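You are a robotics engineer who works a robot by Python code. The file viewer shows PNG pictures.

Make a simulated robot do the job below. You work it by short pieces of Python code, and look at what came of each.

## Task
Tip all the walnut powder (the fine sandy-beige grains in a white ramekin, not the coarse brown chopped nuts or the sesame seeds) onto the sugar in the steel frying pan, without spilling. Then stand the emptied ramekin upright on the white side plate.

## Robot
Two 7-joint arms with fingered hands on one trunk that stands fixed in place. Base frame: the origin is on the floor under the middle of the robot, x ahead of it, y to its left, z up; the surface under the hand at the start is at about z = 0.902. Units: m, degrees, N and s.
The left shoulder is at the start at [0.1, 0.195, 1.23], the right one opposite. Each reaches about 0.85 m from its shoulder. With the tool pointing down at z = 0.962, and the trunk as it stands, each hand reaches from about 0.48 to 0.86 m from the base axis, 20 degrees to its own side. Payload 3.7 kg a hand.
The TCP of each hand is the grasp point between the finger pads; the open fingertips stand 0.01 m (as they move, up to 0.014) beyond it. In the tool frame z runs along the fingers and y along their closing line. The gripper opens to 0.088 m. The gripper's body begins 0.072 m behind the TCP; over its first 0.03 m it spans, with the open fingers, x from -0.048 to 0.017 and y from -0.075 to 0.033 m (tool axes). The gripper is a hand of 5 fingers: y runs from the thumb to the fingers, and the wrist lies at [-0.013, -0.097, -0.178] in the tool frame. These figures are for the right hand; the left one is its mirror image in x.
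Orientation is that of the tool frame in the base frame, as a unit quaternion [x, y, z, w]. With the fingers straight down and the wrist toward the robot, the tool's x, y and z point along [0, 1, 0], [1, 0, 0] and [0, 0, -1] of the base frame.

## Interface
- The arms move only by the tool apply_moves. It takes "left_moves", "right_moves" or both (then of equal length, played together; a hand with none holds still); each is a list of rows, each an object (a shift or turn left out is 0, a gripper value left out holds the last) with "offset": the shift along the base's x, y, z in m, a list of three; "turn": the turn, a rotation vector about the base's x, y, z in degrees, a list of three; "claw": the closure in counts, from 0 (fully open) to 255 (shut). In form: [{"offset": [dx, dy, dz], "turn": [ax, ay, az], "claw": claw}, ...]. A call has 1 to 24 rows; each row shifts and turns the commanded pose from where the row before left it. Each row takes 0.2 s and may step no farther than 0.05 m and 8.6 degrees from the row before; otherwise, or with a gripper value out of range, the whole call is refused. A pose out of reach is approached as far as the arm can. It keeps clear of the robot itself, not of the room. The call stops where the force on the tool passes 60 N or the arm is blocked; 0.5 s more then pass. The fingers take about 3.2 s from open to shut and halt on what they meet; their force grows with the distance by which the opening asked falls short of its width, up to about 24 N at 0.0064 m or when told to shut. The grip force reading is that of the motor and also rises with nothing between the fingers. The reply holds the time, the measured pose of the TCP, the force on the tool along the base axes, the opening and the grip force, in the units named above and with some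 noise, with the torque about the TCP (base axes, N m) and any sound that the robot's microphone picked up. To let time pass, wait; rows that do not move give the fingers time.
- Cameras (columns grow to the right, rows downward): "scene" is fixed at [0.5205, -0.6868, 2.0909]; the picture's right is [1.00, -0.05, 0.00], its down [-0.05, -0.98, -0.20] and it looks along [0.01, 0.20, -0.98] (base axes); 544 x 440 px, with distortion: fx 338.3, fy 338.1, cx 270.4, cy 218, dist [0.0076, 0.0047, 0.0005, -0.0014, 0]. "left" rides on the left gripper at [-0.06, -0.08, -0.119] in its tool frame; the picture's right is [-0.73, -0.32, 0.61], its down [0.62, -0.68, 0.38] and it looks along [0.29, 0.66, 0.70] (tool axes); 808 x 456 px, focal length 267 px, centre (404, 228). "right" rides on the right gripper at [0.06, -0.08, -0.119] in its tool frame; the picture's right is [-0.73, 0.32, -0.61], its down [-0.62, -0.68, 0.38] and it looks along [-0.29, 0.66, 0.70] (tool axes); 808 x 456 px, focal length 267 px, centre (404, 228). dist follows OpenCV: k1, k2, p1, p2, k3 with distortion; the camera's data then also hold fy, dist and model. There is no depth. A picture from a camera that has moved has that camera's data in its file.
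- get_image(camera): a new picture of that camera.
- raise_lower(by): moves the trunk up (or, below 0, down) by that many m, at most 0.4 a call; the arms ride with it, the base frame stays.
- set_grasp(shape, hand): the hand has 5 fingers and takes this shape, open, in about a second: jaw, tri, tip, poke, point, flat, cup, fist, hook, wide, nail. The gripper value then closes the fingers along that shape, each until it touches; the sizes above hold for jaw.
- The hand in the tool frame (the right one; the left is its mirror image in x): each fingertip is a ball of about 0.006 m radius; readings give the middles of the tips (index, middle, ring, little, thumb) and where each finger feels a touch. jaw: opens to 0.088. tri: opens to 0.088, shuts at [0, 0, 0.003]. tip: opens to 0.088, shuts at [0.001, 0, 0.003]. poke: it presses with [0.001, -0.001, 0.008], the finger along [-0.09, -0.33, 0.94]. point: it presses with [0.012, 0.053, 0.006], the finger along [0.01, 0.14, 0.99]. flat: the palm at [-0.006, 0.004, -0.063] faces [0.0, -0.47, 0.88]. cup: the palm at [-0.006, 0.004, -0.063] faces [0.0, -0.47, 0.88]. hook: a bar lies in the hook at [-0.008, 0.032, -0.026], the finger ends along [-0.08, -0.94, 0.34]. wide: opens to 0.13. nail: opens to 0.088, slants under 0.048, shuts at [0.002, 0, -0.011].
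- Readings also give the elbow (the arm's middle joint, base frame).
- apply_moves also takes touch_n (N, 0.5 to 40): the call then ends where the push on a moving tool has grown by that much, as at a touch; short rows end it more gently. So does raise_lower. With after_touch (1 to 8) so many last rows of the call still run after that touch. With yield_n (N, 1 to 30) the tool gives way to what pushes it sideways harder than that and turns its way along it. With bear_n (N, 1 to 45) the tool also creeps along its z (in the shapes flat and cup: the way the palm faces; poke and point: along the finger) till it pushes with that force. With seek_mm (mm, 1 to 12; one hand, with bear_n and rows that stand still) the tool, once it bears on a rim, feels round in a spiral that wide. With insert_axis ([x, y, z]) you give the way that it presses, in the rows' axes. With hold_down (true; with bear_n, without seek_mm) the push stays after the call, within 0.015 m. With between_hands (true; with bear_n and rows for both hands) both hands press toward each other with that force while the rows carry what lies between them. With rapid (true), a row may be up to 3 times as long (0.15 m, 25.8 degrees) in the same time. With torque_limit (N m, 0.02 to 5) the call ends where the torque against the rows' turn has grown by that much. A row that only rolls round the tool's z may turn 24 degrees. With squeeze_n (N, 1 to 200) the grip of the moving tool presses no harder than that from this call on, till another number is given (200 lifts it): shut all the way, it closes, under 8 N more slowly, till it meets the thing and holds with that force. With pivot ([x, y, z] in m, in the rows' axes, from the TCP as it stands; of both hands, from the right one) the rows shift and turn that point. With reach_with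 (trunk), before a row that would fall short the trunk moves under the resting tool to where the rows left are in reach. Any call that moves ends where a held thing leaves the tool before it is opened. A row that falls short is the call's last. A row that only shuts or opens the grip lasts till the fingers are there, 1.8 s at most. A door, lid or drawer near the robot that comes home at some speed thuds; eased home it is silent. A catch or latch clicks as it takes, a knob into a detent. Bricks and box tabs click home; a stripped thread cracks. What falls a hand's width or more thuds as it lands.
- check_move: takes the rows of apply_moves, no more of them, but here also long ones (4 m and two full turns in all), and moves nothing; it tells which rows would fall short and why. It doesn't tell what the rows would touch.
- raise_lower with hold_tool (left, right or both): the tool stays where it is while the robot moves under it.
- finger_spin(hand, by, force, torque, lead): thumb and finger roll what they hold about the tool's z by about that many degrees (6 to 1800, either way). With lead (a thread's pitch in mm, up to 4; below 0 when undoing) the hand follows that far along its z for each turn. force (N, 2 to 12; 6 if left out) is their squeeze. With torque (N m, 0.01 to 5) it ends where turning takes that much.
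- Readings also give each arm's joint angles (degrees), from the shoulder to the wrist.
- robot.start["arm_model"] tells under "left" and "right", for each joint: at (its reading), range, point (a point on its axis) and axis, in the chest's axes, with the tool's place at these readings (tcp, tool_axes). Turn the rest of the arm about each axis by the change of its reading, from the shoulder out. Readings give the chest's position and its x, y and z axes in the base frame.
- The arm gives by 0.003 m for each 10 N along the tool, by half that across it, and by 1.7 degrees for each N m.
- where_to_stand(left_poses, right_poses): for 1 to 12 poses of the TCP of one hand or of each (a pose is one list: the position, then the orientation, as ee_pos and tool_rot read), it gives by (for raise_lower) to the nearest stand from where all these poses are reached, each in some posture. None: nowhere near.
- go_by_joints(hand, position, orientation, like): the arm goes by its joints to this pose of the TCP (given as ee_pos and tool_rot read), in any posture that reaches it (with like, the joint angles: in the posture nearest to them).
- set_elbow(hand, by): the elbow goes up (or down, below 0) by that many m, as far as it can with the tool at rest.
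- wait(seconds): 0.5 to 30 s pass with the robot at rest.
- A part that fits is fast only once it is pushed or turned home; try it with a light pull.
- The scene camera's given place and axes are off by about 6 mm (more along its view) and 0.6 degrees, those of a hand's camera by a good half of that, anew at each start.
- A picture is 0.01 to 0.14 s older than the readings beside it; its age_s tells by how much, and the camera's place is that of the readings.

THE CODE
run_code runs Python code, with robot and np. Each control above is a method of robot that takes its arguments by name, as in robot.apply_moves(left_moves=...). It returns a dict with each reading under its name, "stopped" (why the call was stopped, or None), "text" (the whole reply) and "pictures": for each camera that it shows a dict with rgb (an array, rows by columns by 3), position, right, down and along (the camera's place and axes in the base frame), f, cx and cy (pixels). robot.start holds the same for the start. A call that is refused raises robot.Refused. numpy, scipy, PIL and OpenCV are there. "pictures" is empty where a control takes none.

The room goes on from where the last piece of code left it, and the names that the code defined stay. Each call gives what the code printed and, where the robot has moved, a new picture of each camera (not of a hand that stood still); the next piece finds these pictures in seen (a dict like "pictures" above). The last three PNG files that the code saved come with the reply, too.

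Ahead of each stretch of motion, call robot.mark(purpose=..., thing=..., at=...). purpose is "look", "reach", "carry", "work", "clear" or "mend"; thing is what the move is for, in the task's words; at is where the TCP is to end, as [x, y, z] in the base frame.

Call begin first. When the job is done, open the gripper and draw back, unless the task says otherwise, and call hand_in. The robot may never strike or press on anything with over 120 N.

Request:
begin()

```text
The code runs in /workdir/runs/start0.
time_s: 0.0
left_ee_pos: [0.5779, -0.0406, 1.2654]
left_tool_rot: [0.706, 0.708, 0.001, 0.0]
left_ft_force: [0.9, 0.4, 0.4]
left_wrist_torque: [-0.02, 0.0, 0.01]
left_opening: 0.0874
left_finger_force: 0.1
left_shape: jaw
left_fingertips: [[-0.0046, 0.0489, 0.0024], [0.0094, 0.0491, 0.0029], [0.0236, 0.05, 0.0001], [0.0365, 0.0485, -0.0161], [-0.0003, -0.0498, 0.0014]]
left_joint angles: [102.5, 8.1, -54.8, 91.3, 52.9, -115.2, 63.9]
left_elbow: [0.4322, 0.2179, 1.2627]
right_ee_pos: [0.3411, -0.4115, 1.3067]
right_tool_rot: [0.707, 0.707, 0.0, 0.0]
right_ft_force: [-0.1, 0.3, -0.1]
right_wrist_torque: [0.03, -0.03, 0.01]
right_opening: 0.0877
right_finger_force: 0.0
right_shape: jaw
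right_fingertips: [[0.0046, 0.0492, 0.0023], [-0.0091, 0.0502, 0.0029], [-0.023, 0.0504, -0.0004], [-0.0359, 0.0487, -0.0164], [-0.0004, -0.0509, 0.0017]]
right_joint angles: [16.8, 83.9, 56.1, 120.4, 99.1, -115.2, 28.1]
right_elbow: [0.1182, -0.5315, 1.2201]
trunk travel left (down, up): [-0.249, 0.166]
chest position: [0.081, 0.0003, 1.2334]
chest axes: [[0.9857, 0.0002, -0.1687], [-0.0002, 1.0, 0.0], [0.1687, 0.0, 0.9857]]
at 0 s; pictures: scene, right, left
```

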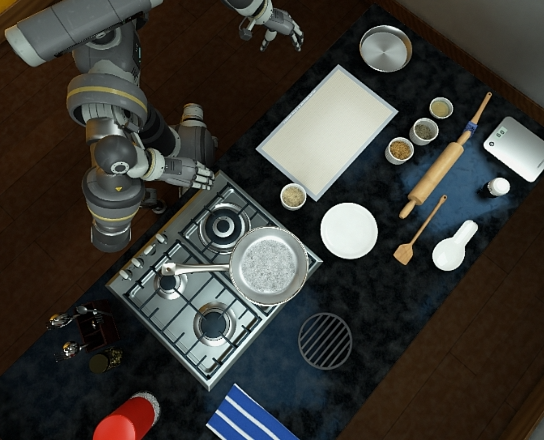

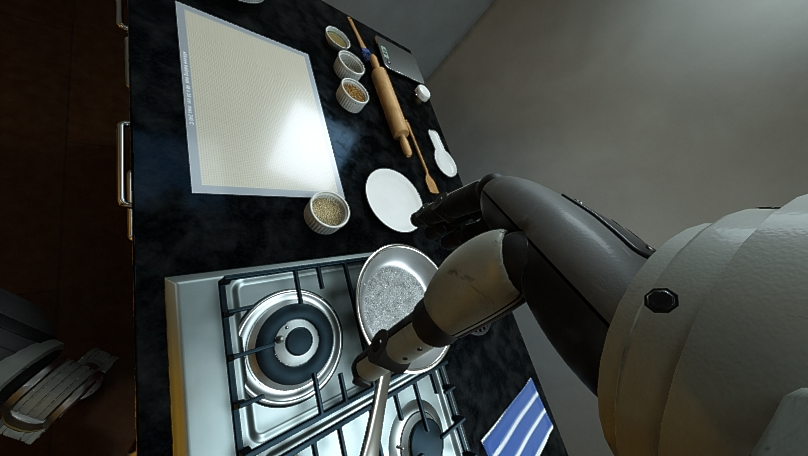

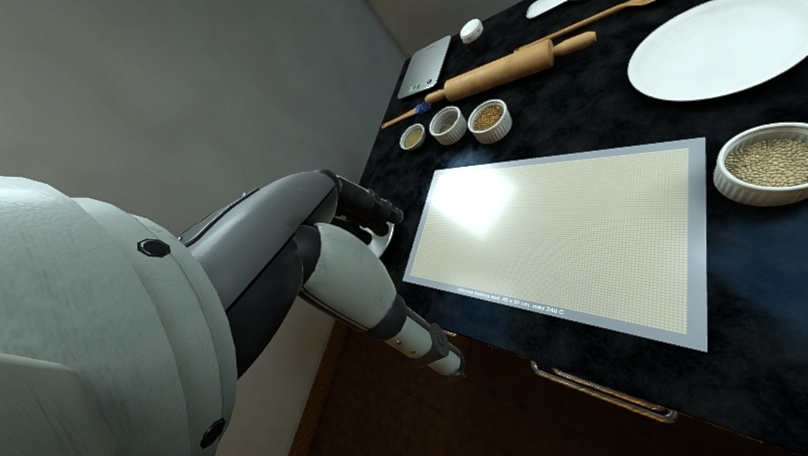

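```python
from PIL import Image
import cv2
st=robot.start
print(st.keys())
P=st['pictures']
for k,v in P.items():
    print(k,{a:(b if a!='rgb' else b.shape) for a,b in v.items()})
print(st['arm_model'])
def crop(p,box,s,name):
    im=Image.fromarray(np.asarray(p['rgb']).astype(np.uint8)).crop(box)
    im=im.resize((im.width*s,im.height*s),Image.LANCZOS); im.save(name)
crop(P['scene'],(370,80,480,180),9,'a.png')
crop(P['right'],(290,10,420,130),8,'b.png')
crop(P['left'],(380,80,540,170),8,'c.png')
```

```text
dict_keys(['stopped', 'text', 'time_s', 'left_ee_pos', 'left_tool_rot', 'left_ft_force', 'left_wrist_torque', 'left_opening', 'left_finger_force', 'left_shape', 'left_fingertips', 'left_joint angles', 'left_elbow', 'right_ee_pos', 'right_tool_rot', 'right_ft_force', 'right_wrist_torque', 'right_opening', 'right_finger_force', 'right_shape', 'right_fingertips', 'right_joint angles', 'right_elbow', 'trunk travel left (down, up)', 'chest position', 'chest axes', 'pictures', 'arm_model'])
scene {'position': array([ 0.5205, -0.6868,  2.0909]), 'right': array([ 0.9988, -0.0494,  0.    ]), 'down': array([-0.0484, -0.978 , -0.2032]), 'along': array([ 0.01  ,  0.2029, -0.9791]), 'f': 338.3, 'cx': 270.4, 'cy': 218.0, 'fy': 338.1, 'dist': array([ 0.0076,  0.0047,  0.0005, -0.0014,  0.    ]), 'model': 'radial', 'age_s': 0.122, 'rgb': (440, 544, 3)}
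right {'position': array([ 0.2604, -0.3521,  1.4267]), 'right': array([ 0.3241, -0.7261,  0.6065]), 'down': array([-0.6803, -0.6244, -0.3838]), 'along': array([ 0.6573, -0.2882, -0.6963]), 'f': 267.0, 'cx': 404.0, 'cy': 228.0, 'age_s': 0.033, 'rgb': (456, 808, 3)}
left {'position': array([ 0.5007, -0.1   ,  1.3849]), 'right': array([-0.3219, -0.7263, -0.6073]), 'down': array([-0.6823,  0.6227, -0.383 ]), 'along': array([ 0.6564,  0.291 , -0.6961]), 'f': 267.0, 'cx': 404.0, 'cy': 228.0, 'age_s': 0.026, 'rgb': (456, 808, 3)}
{'left': {'at': [102.54, 8.13, -54.84, 91.33, 52.92, -115.17, 63.87], 'range': [[-66.0, 170.0], [-23.0, 147.0], [-147.0, 147.0], [2.0, 144.0], [-164.0, 164.0], [-115.0, 115.0], [-172.0, 172.0]], 'point': [[0.02, 0.125, 0.0], [0.02, 0.195, 0.0], [0.1165, 0.2091, 0.0215], [0.3412, 0.2178, 0.0892], [0.3668, 0.1416, 0.1532], [0.3595, -0.0281, 0.2749], [0.3995, -0.028, 0.2371]], 'axis': [[0.0, -1.0, 0.0], [-0.2172, 0.0, 0.9761], [-0.9663, -0.1415, -0.215], [0.2571, -0.5701, -0.7803], [0.0347, 0.8124, -0.5821], [-0.6155, -0.4415, -0.6528], [-0.7273, -0.0007, 0.6863]], 'slides': [False, False, False, False, False, False, False], 'tcp': [0.4849, -0.0406, 0.1158], 'tool_axes': [[-0.0014, 1.0, -0.0004], [0.9858, 0.0014, 0.1679], [0.1679, -0.0002, -0.9858]]}, 'right': {'at': [16.82, 83.88, 56.15, 120.41, 99.06, -115.17, 28.14], 'range': [[-66.0, 170.0], [-23.0, 147.0], [-147.0, 147.0], [2.0, 144.0], [-164.0, 164.0], [-115.0, 115.0], [-172.0, 172.0]], 'point': [[0.02, -0.125, 0.0], [0.02, -0.195, 0.0], [0.0231, -0.2943, -0.0102], [0.0391, -0.5286, -0.0054], [0.0678, -0.5137, 0.0921], [0.1175, -0.4245, 0.2744], [0.1575, -0.4245, 0.2366]], 'axis': [[0.0, -1.0, 0.0], [-0.9572, 0.0, -0.2894], [0.0309, -0.9943, -0.1021], [-0.9552, -0.0594, 0.2898], [0.2381, 0.427, 0.8723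], [0.3238, -0.8817, 0.3432], [0.7275, 0.0001, -0.6861]], 'slides': [False, False, False, False, False, False, False], 'tcp': [0.2429, -0.4118, 0.1154], 'tool_axes': [[-0.0002, 1.0, 0.0], [0.9858, 0.0002, 0.1681], [0.1681, 0.0, -0.9858]]}}
at 0 s; pictures: a.png, b.png, c.png
```

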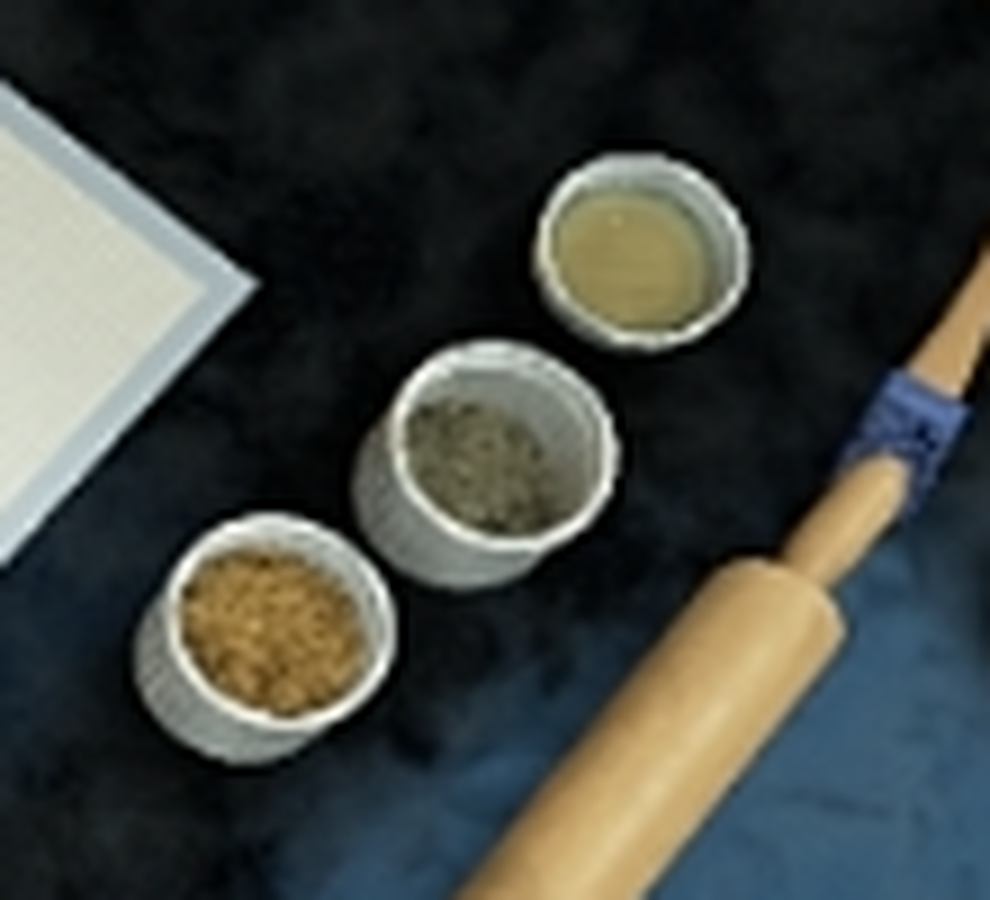

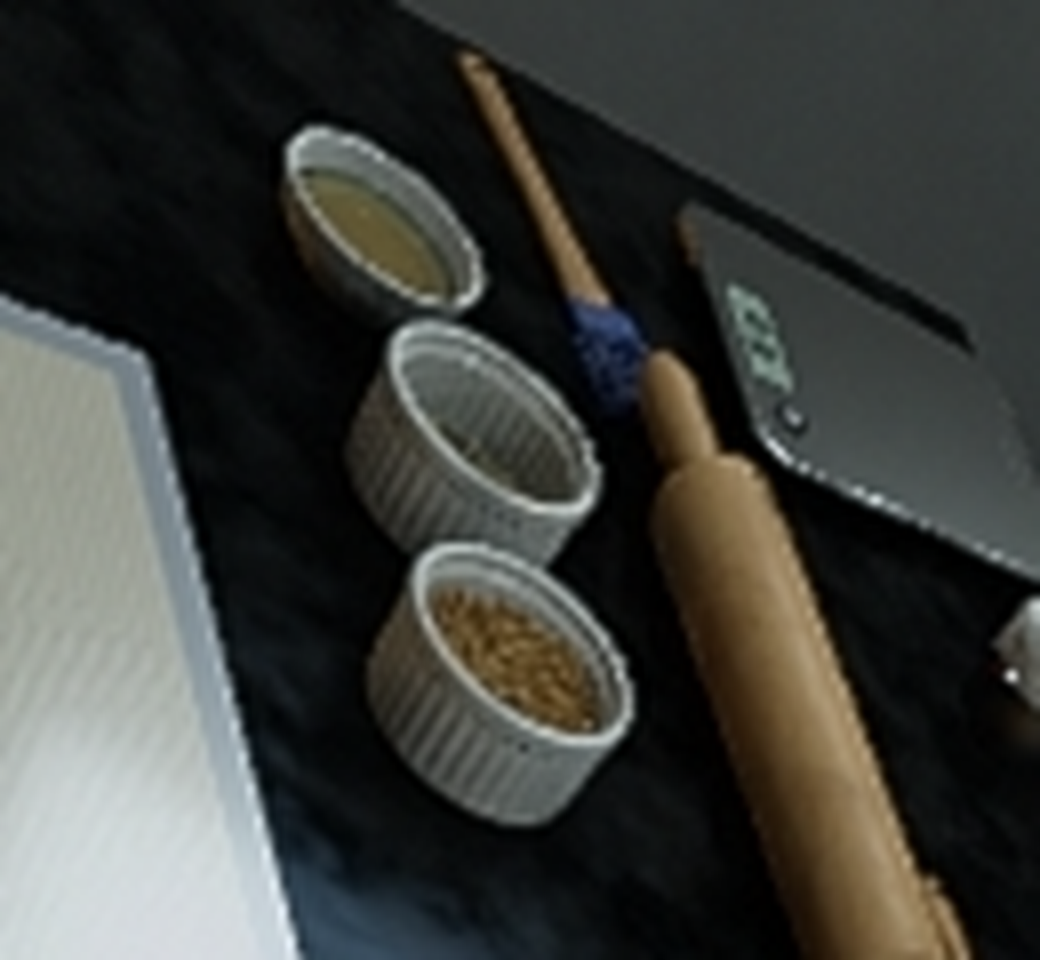

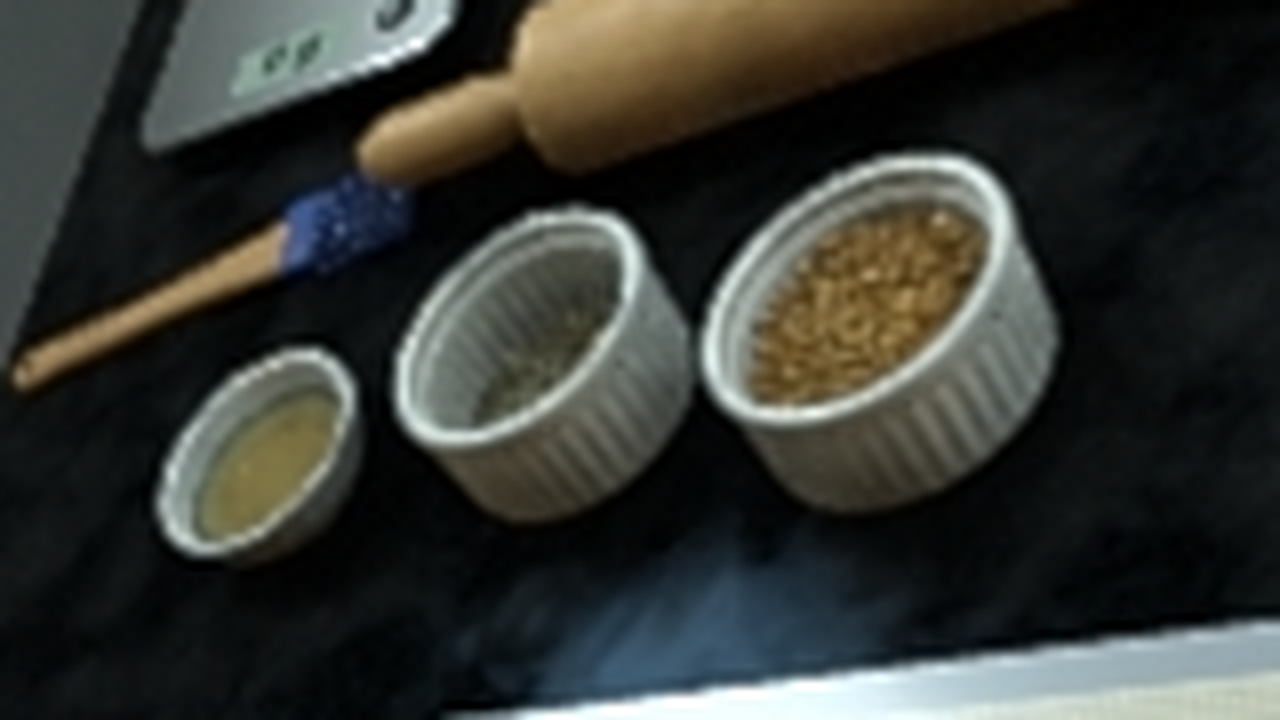

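```python
crop(P['left'],(700,110,808,220),9,'a.png')
crop(P['scene'],(150,170,390,330),5,'b.png')
crop(P['scene'],(0,0,544,440),2,'c.png')
```

```text
at 0 s; pictures: a.png, b.png, c.png
```

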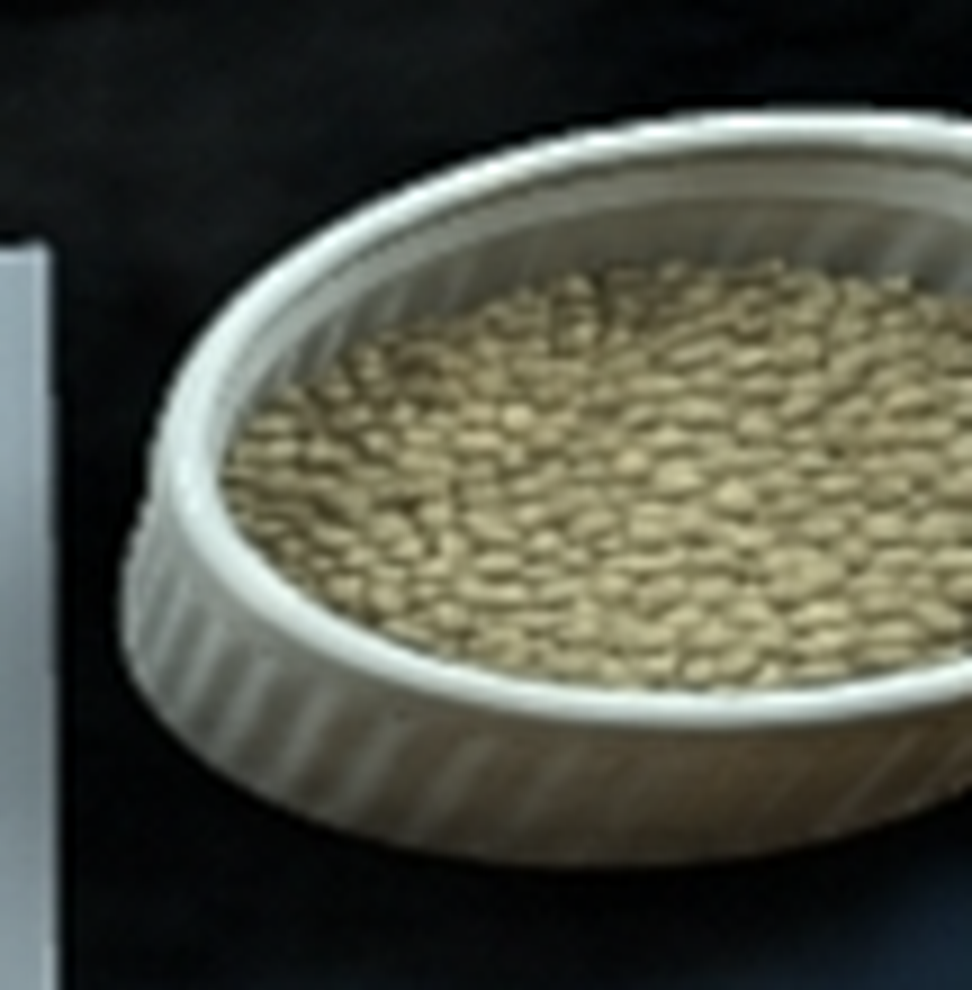

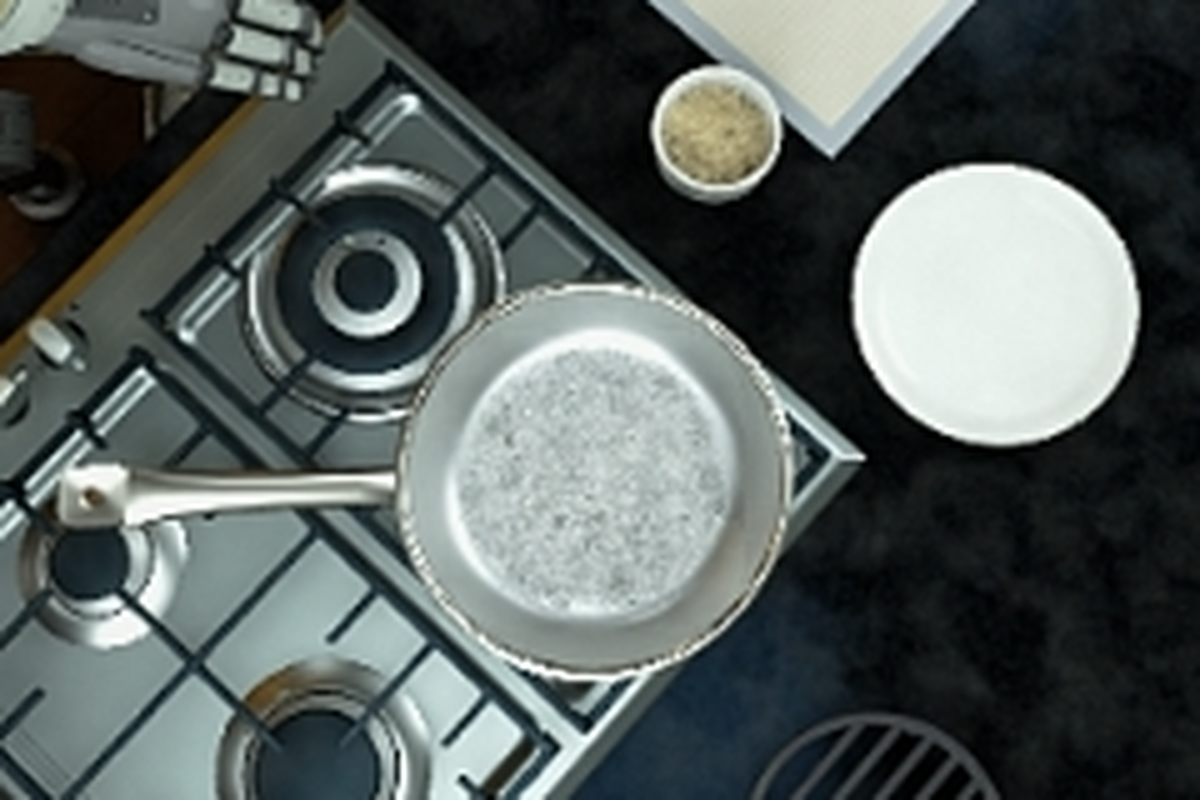

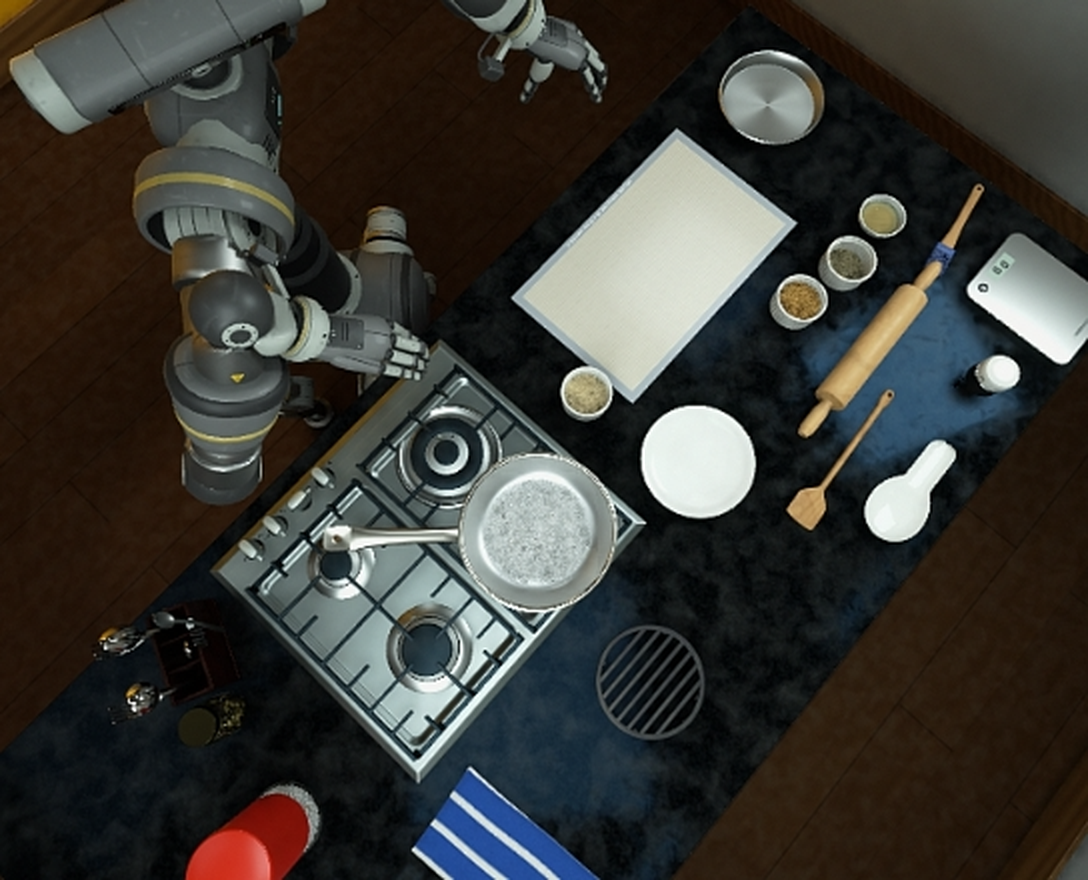

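```python
def getp(cam):
    r=robot.get_image(camera=cam)
    return r['pictures'][cam]
def avg(cam,n=8):
    ps=[getp(cam) for _ in range(n)]
    p=dict(ps[0]); p['rgb']=np.mean([np.asarray(q['rgb'],float) for q in ps],0)
    for k in ['position','right','down','along']:
        p[k]=np.mean([q[k] for q in ps],0)
    return p
A={c:avg(c) for c in ['scene','left','right']}
def Kd(p):
    K=np.array([[p['f'],0,p['cx']],[0,p.get('fy',p['f']),p['cy']],[0,0,1.]])
    return K,np.array(p.get('dist',np.zeros(5)),float)
def Rc(p):
    M=np.stack([p['right'],p['down'],p['along']],1); U,_,Vt=np.linalg.svd(M); return U@Vt
def ray(p,u,v):
    K,d=Kd(p); x=cv2.undistortPoints(np.array([[[u,v]]],float),K,d)[0,0]
    r=Rc(p)@np.array([x[0],x[1],1]); return r/np.linalg.norm(r)
def onz(p,u,v,z):
    r=ray(p,u,v); return p['position']+r*(z-p['position'][2])/r[2]
def proj(p,X):
    X=np.atleast_2d(X).astype(float); K,d=Kd(p); Y=(X-p['position'])@Rc(p)
    return cv2.projectPoints(Y,np.zeros(3),np.zeros(3),K,d)[0][:,0]
def tri(obs):
    M=np.zeros((3,3));b=np.zeros(3)
    for p,u,v in obs:
        r=ray(p,u,v);Q=np.eye(3)-np.outer(r,r);M+=Q;b+=Q@p['position']
    X=np.linalg.solve(M,b)
    return X,[np.round(proj(p,X)[0]-[u,v],1) for p,u,v in obs]
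def look(p,X,half,N=600,gain=1):
    X=np.array(X);a=X-p['position'];D=np.linalg.norm(a);a/=D
    r=np.cross(a,[0,0,1.]);r/=np.linalg.norm(r);dn=np.cross(a,r)
    g=np.linspace(-half,half,N);gx,gy=np.meshgrid(g,g)
    W=X+gx.reshape(-1,1)*r+gy.reshape(-1,1)*dn
    uv=proj(p,W).reshape(N,N,2).astype(np.float32)
    return np.clip(cv2.remap(np.asarray(p['rgb'],np.float32),uv[...,0],uv[...,1],cv2.INTER_CUBIC)*gain,0,255).astype(np.uint8)
np.set_printoptions(precision=4,suppress=True)
S,L,Rr=A['scene'],A['left'],A['right']
near=tri([(S,293,195.5),(Rr,328,209)]);print('near',near)
mid=tri([(S,425.7,129),(Rr,351,62),(L,444.5,120.5)]);print('mid',mid)
nut=tri([(S,401,148.5),(Rr,355,90),(L,487,116)]);print('nut',nut)
print('plate',tri([(S,349,230.5),(Rr,394,200)]),onz(S,349,230.5,0.915))
rows=[]
for c in (L,Rr,S):
    rows.append(np.hstack([look(c,X[0]-[0,0,0.015],0.06,400,1.3) for X in (near,mid,nut)]))
Image.fromarray(np.vstack(rows)).save('a.png')
```

```text
near (array([ 0.6153, -0.3726,  0.9408]), [array([-0.1,  0.3]), array([-0.2, -0.5])])
mid (array([ 1.1159, -0.1467,  0.9424]), [array([-0.3,  0.7]), array([ 0.4, -0.6]), array([-0.5,  0.7])])
nut (array([ 1.0154, -0.2182,  0.9435]), [array([-0.4,  0.7]), array([ 0.1, -0.4]), array([-0.7,  0.2])])
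plate (array([ 0.8084, -0.5011,  0.9079]), [array([-0.1,  0.1]), array([-0.1, -0.2])]) [ 0.807  -0.5017  0.915 ]
at 0 s; pictures: a.png
```

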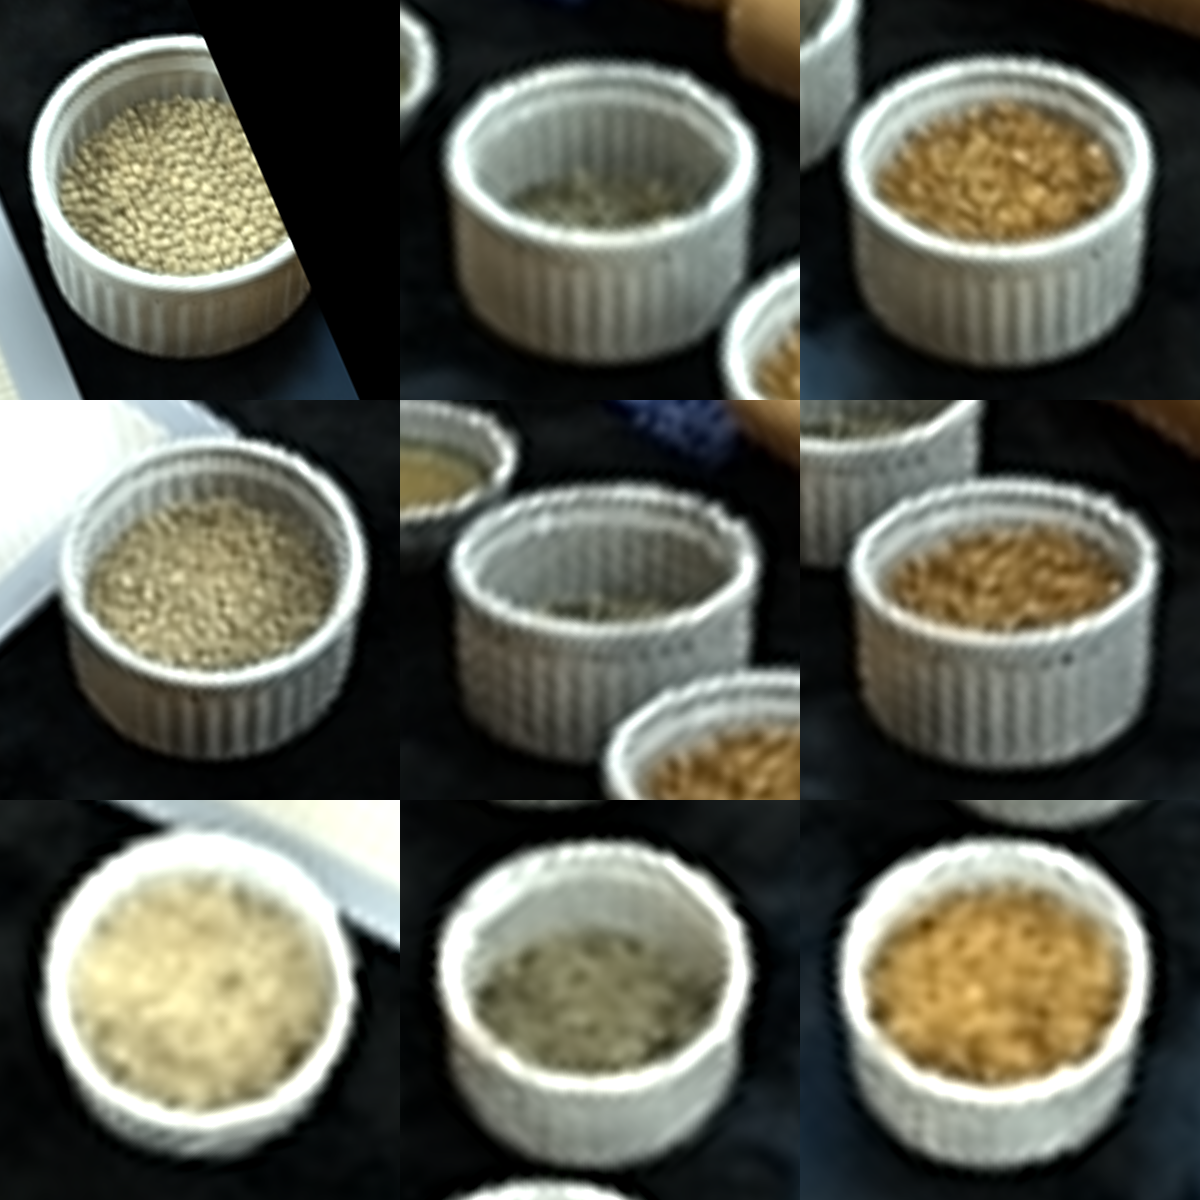

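```python
def circ(c,r,n=72):
    t=np.linspace(0,2*np.pi,n,endpoint=False)
    return np.array(c)+r*np.stack([np.cos(t),np.sin(t),0*t],1)
def overlay(p,box,s,sets,gain=1):
    im=Image.fromarray(np.clip(np.asarray(p['rgb'])*gain,0,255).astype(np.uint8)).crop(box)
    im=np.array(im.resize((im.width*s,im.height*s),Image.BICUBIC))
    cols=[(255,0,0),(0,255,0),(0,128,255),(255,255,0),(255,0,255),(0,255,255)]
    for i,X in enumerate(sets):
        for u,v in proj(p,X):
            cv2.circle(im,(int(round((u-box[0]+.5)*s-.5)),int(round((v-box[1]+.5)*s-.5))),1,cols[i%6],-1)
    return im
sets=[circ([0.6153,-0.3726,0.946],0.044),circ([0.6153,-0.3726,0.902],0.043)]
a=overlay(S,(268,172,318,222),10,sets);b=overlay(Rr,(297,183,359,245),8,sets);c=overlay(L,(708,115,808,215),5,sets)
Image.fromarray(np.hstack([a[:496],b,c[:496]])).save('a.png')
crop(S,(220,0,320,65),10,'b.png')
crop(S,(130,135,230,205),10,'c.png')
print(robot.where_to_stand(left_poses=[[1.116,-0.147,0.935,0.707,0.707,0,0]]))
print(robot.where_to_stand(right_poses=[[1.116,-0.147,0.935,0.707,0.707,0,0]]))
```

```text
{'stopped': None, 'text': 'by: None', 'by': None, 'pictures': {}}
{'stopped': None, 'text': 'by: None', 'by': None, 'pictures': {}}
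at 0 s; pictures: scene, a.png, b.png, c.png
```

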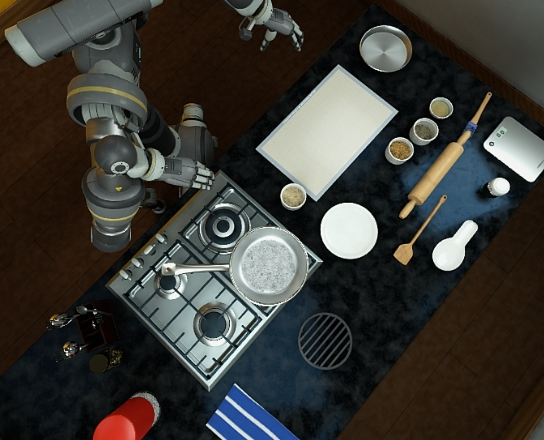

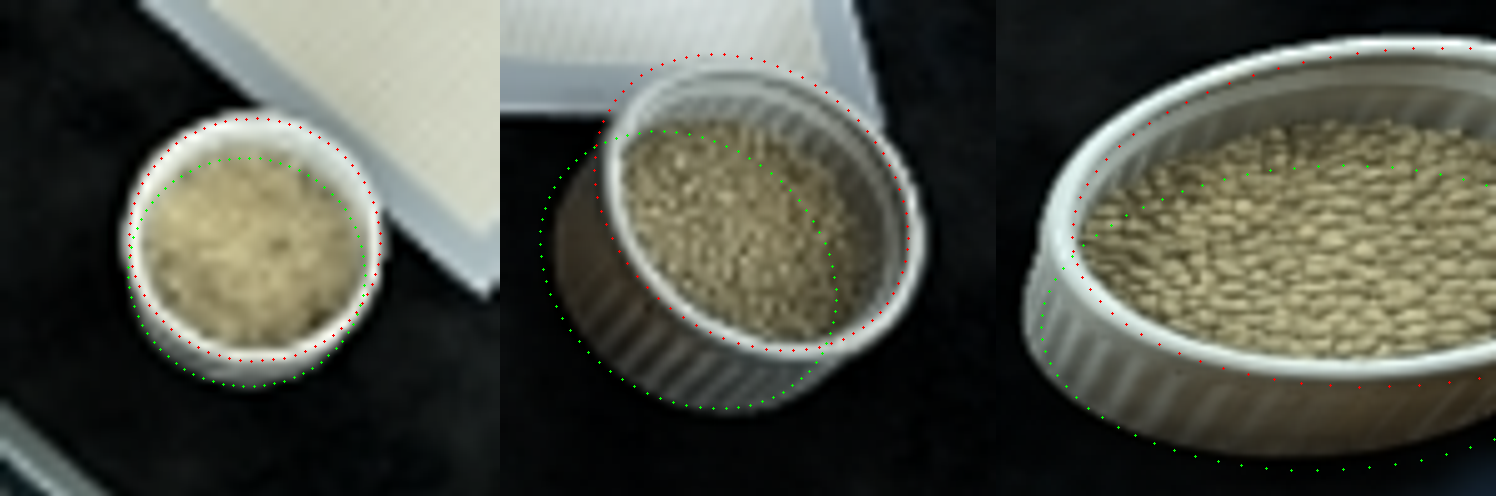

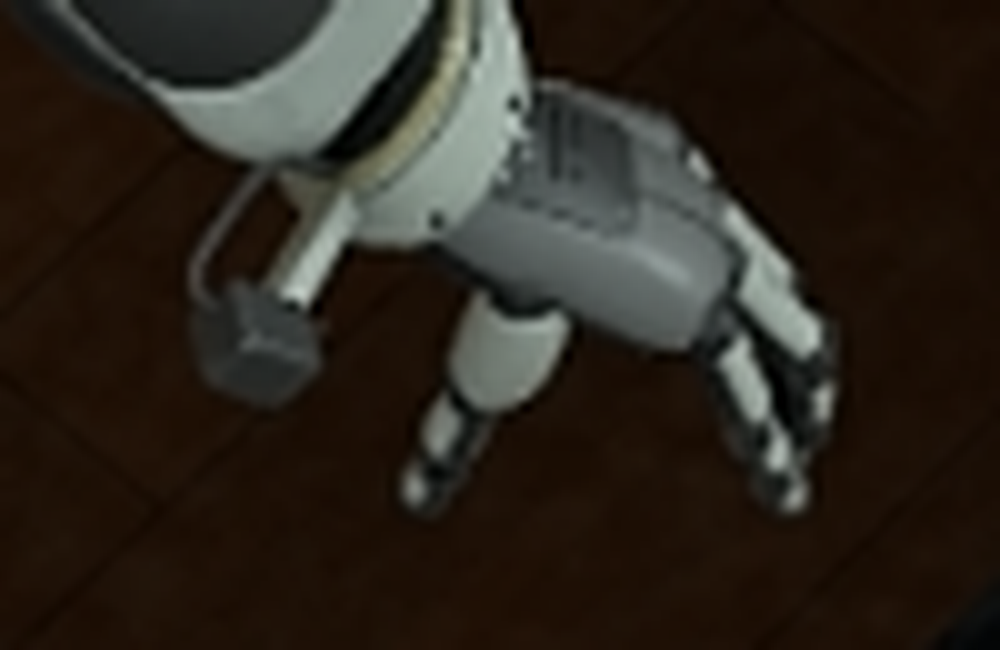

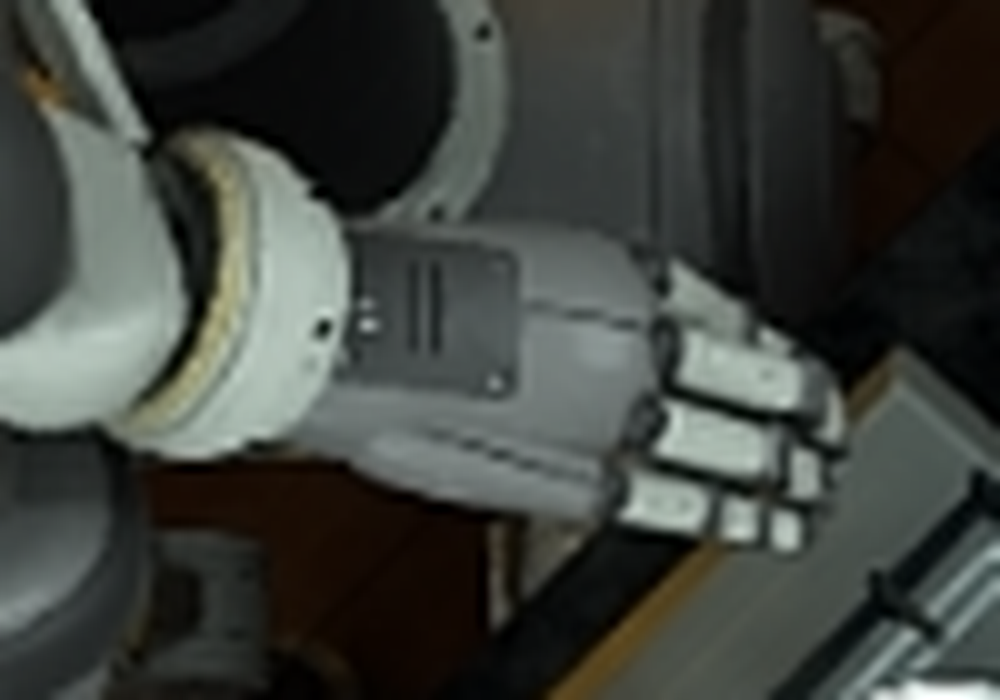

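```python
def patch(p,u,v,h=12,s=12,gain=1.0):
    im=np.clip(np.asarray(p['rgb'],np.float32)*gain,0,255)
    N=2*h*s
    g=(np.arange(N)-N/2)/s
    gx,gy=np.meshgrid(u+g,v+g)
    o=np.clip(cv2.remap(im,gx.astype(np.float32),gy.astype(np.float32),cv2.INTER_CUBIC),0,255).astype(np.uint8)
    cv2.drawMarker(o,(N//2,N//2),(255,0,0),cv2.MARKER_CROSS,14,1)
    return o
mc={'S':[(256,149),(338.5,64),(398.5,111),(316,201)],'R':[(191,192.5),(203,1),(308,54),(344,197)],'L':[(707,351),(402,281),(435,170),(705.5,138)]}
cams={'S':S,'R':Rr,'L':L}
Image.fromarray(np.vstack([np.hstack([patch(cams[k],u,v) for u,v in mc[k]]) for k in 'SRL'])).save('a.png')
from scipy.spatial.transform import Rotation as Ro
def tips(r,h):
    return np.array(r[h+'_ee_pos'])+Ro.from_quat(r[h+'_tool_rot']).apply(np.array(r[h+'_fingertips']))
Image.fromarray(np.vstack([overlay(Rr,(330,160,630,400),3,[tips(st,'right')],1.8),overlay(L,(200,160,500,400),3,[tips(st,'left')],1.8)])).save('b.png')
Image.fromarray(overlay(S,(220,0,320,65),10,[tips(st,'left')],1.5)).save('c.png')
```

```text
at 0 s; pictures: a.png, b.png, c.png
```

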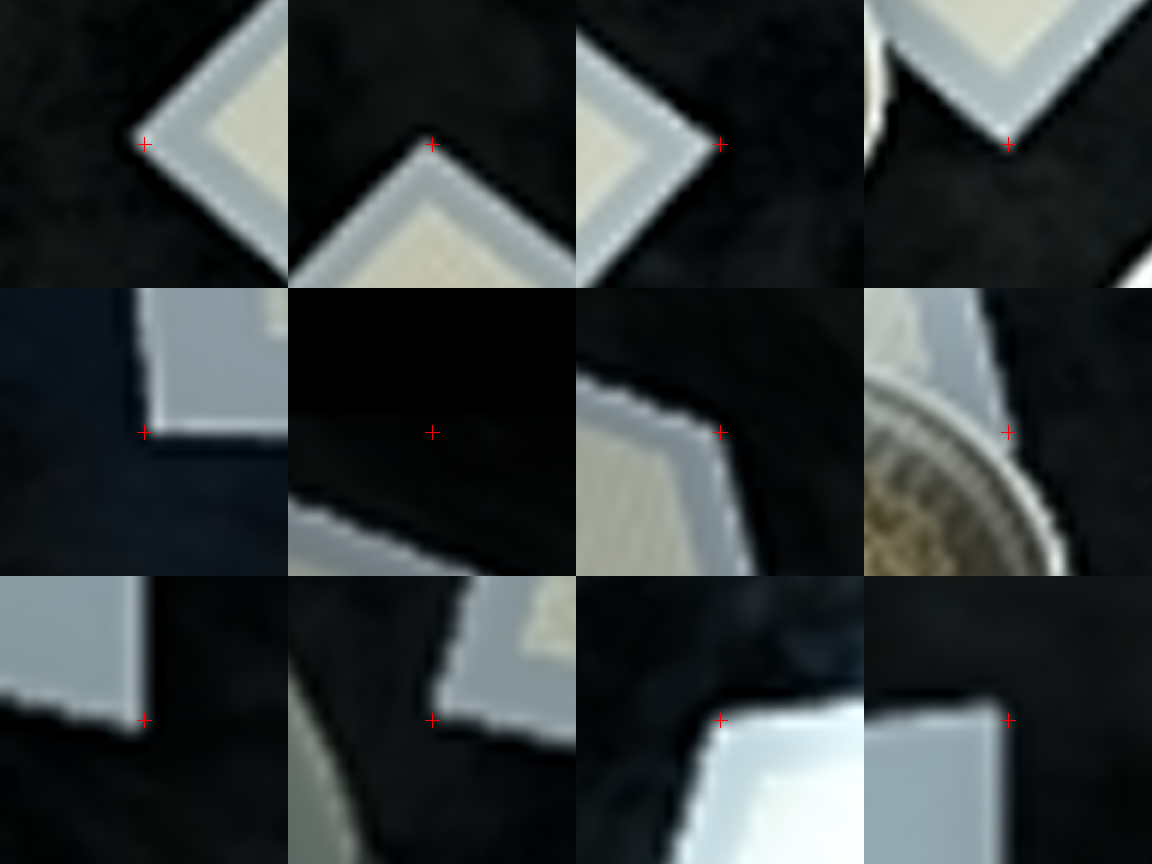

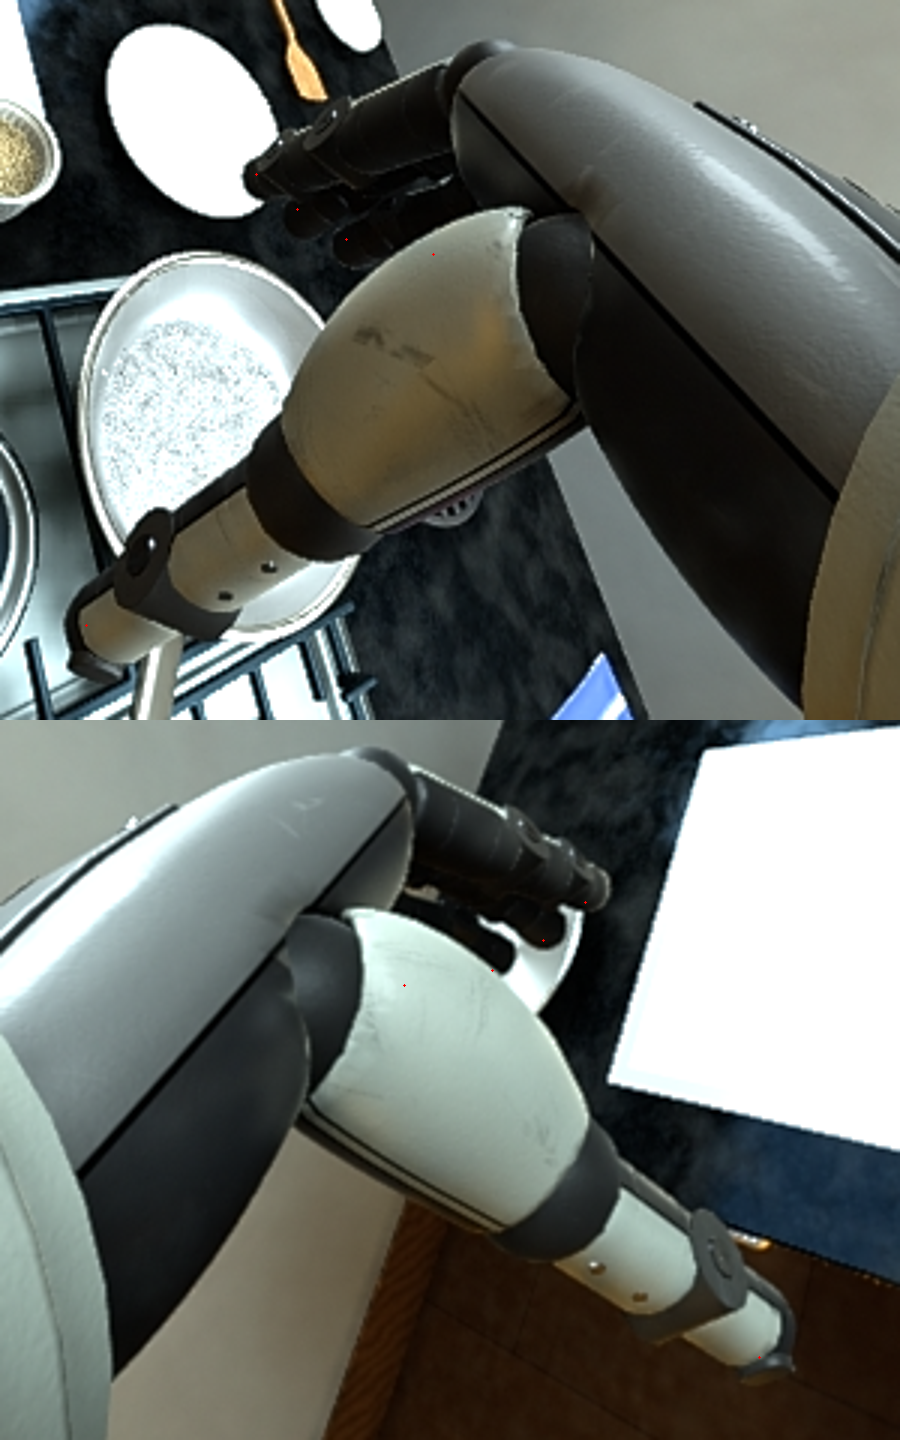

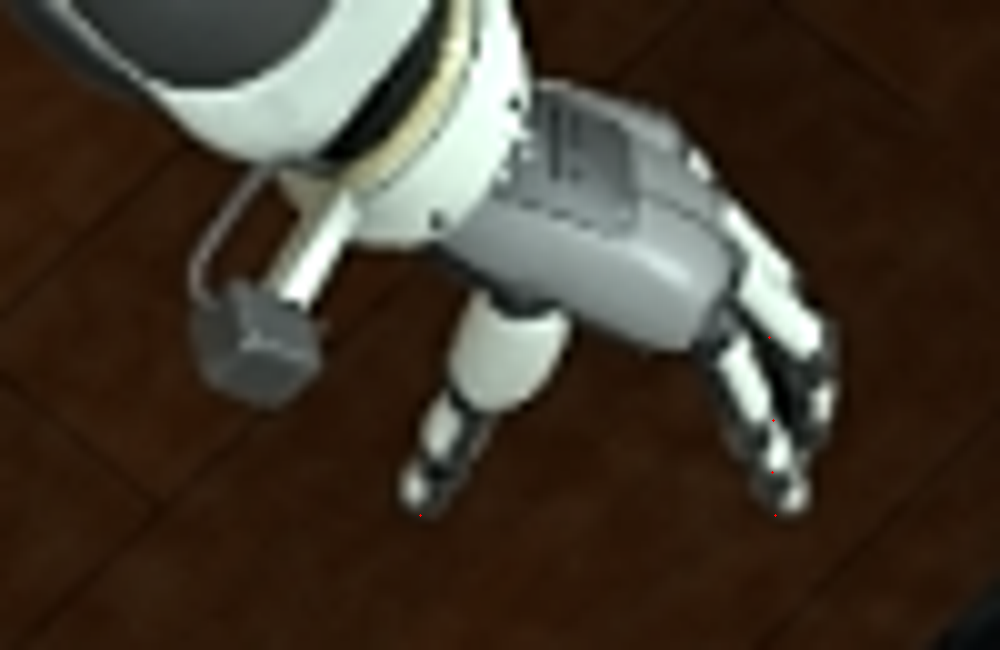

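```python
from scipy.optimize import least_squares
from scipy.ndimage import map_coordinates
def adj(p,d):
    q=dict(p);M=Ro.from_rotvec(d[3:]).as_matrix()@Rc(p)
    q['position']=p['position']+d[:3];q['right'],q['down'],q['along']=M.T;return q
cobs=[('S',0,254.6,148.2),('S',1,338.1,63.2),('S',2,398.6,111),('S',3,315.8,201.6),
      ('R',0,191.5,192.9),('R',2,308.2,53.8),('L',0,707,352.3),('L',1,401.7,280.7),('L',2,434.4,169.2),('L',3,705.1,136.6)]
tr,tl=tips(st,'right'),tips(st,'left')
kobs=[('R',tr[i],proj(Rr,tr[i])[0]+[2.4,2.5],1.2) for i in range(3)]+[('L',tl[i],proj(L,tl[i])[0]+[1.3,-3.6],1.2) for i in range(3)]+[('S',tl[0],proj(S,tl[0])[0]+[1,-1.7],0.7),('S',tl[4],proj(S,tl[4])[0]+[0,-1.7],0.7)]
def z2p(pts,box,s,x0=0): return [((u-x0+.5)/s-.5+box[0],(v+.5)/s-.5+box[1]) for u,v in pts]
rim={'S':z2p([(121,243),(252,110),(384,240),(252,367),(158,148),(345,148),(160,330),(345,330)],(268,172),10),
     'R':z2p([(604,165),(630,92),(725,62),(850,108),(927,240),(895,325),(800,359),(690,326),(630,255)],(297,183),8,500),
     'L':z2p([(1047,235),(1110,140),(1250,62),(1420,35),(1100,310),(1250,368),(1400,380)],(708,115),5,996)}
def res(x):
    C={k:adj(cams[k],x[6*i:6*i+6]) for i,k in enumerate('SRL')}
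    r=[]
    for i,(sp,sa) in enumerate([(0.006,0.6),(0.003,0.35),(0.003,0.35)]):
        r+=list(x[6*i:6*i+3]/sp)+list(np.degrees(x[6*i+3:6*i+6])/sa)
    M=x[18:26].reshape(4,2)
    for k,j,u,v in cobs: r+=list((proj(C[k],[*M[j],0.903])[0]-[u,v])/0.5)
    for k,X,uv,s in kobs: r+=list((proj(C[k],X)[0]-uv)/s)
    c=x[26:29];R=x[29]
    for k in rim:
        for u,v in rim[k]:
            r.append((np.linalg.norm(onz(C[k],u,v,c[2])-c)-R)/(0.0015 if k=='S' else 0.0008))
    return np.array(r)
x0=np.r_[np.zeros(18),np.array([onz(S,u,v,0.903)[:2] for u,v in mc['S']]).ravel(),0.615,-0.372,0.946,0.045]
so=least_squares(res,x0,x_scale=0.01);x=so.x
print(x[:18].reshape(3,6),x[18:26].reshape(4,2),x[26:],so.cost)
M=x[18:26].reshape(4,2);print(np.linalg.norm(M-np.roll(M,1,0),axis=1))
dS,dR,dL=x[0:6],x[6:12],x[12:18]
S2,R2,L2=adj(S,dS),adj(Rr,dR),adj(L,dL)
c=x[26:29];R=x[29]
sets=[circ(c,R),circ([c[0],c[1],0.903],R-0.002)]
a=overlay(S2,(268,172,318,222),10,sets);b=overlay(R2,(297,183,359,245),8,sets);cc=overlay(L2,(708,115,808,215),5,sets)
Image.fromarray(np.hstack([a[:496],b,cc[:496]])).save('a.png')
crop(Rr,(340,230,470,456),5,'b.png')
crop(S,(150,215,320,315),8,'c.png')
```

```text
[[ 0.0002  0.0062 -0.008  -0.0043 -0.0033  0.0055]
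 [ 0.0002  0.0021  0.      0.0035 -0.0015 -0.0009]
 [-0.0028  0.0011  0.0017 -0.0025  0.0013  0.0031]] [[ 0.4891 -0.1753]
 [ 0.8272  0.1659]
 [ 1.0423 -0.0477]
 [ 0.7021 -0.3866]] [ 0.6158 -0.3732  0.9478  0.0451] 15.180908202456187
[0.3001 0.4804 0.3031 0.4802]
at 0 s; pictures: a.png, b.png, c.png
```

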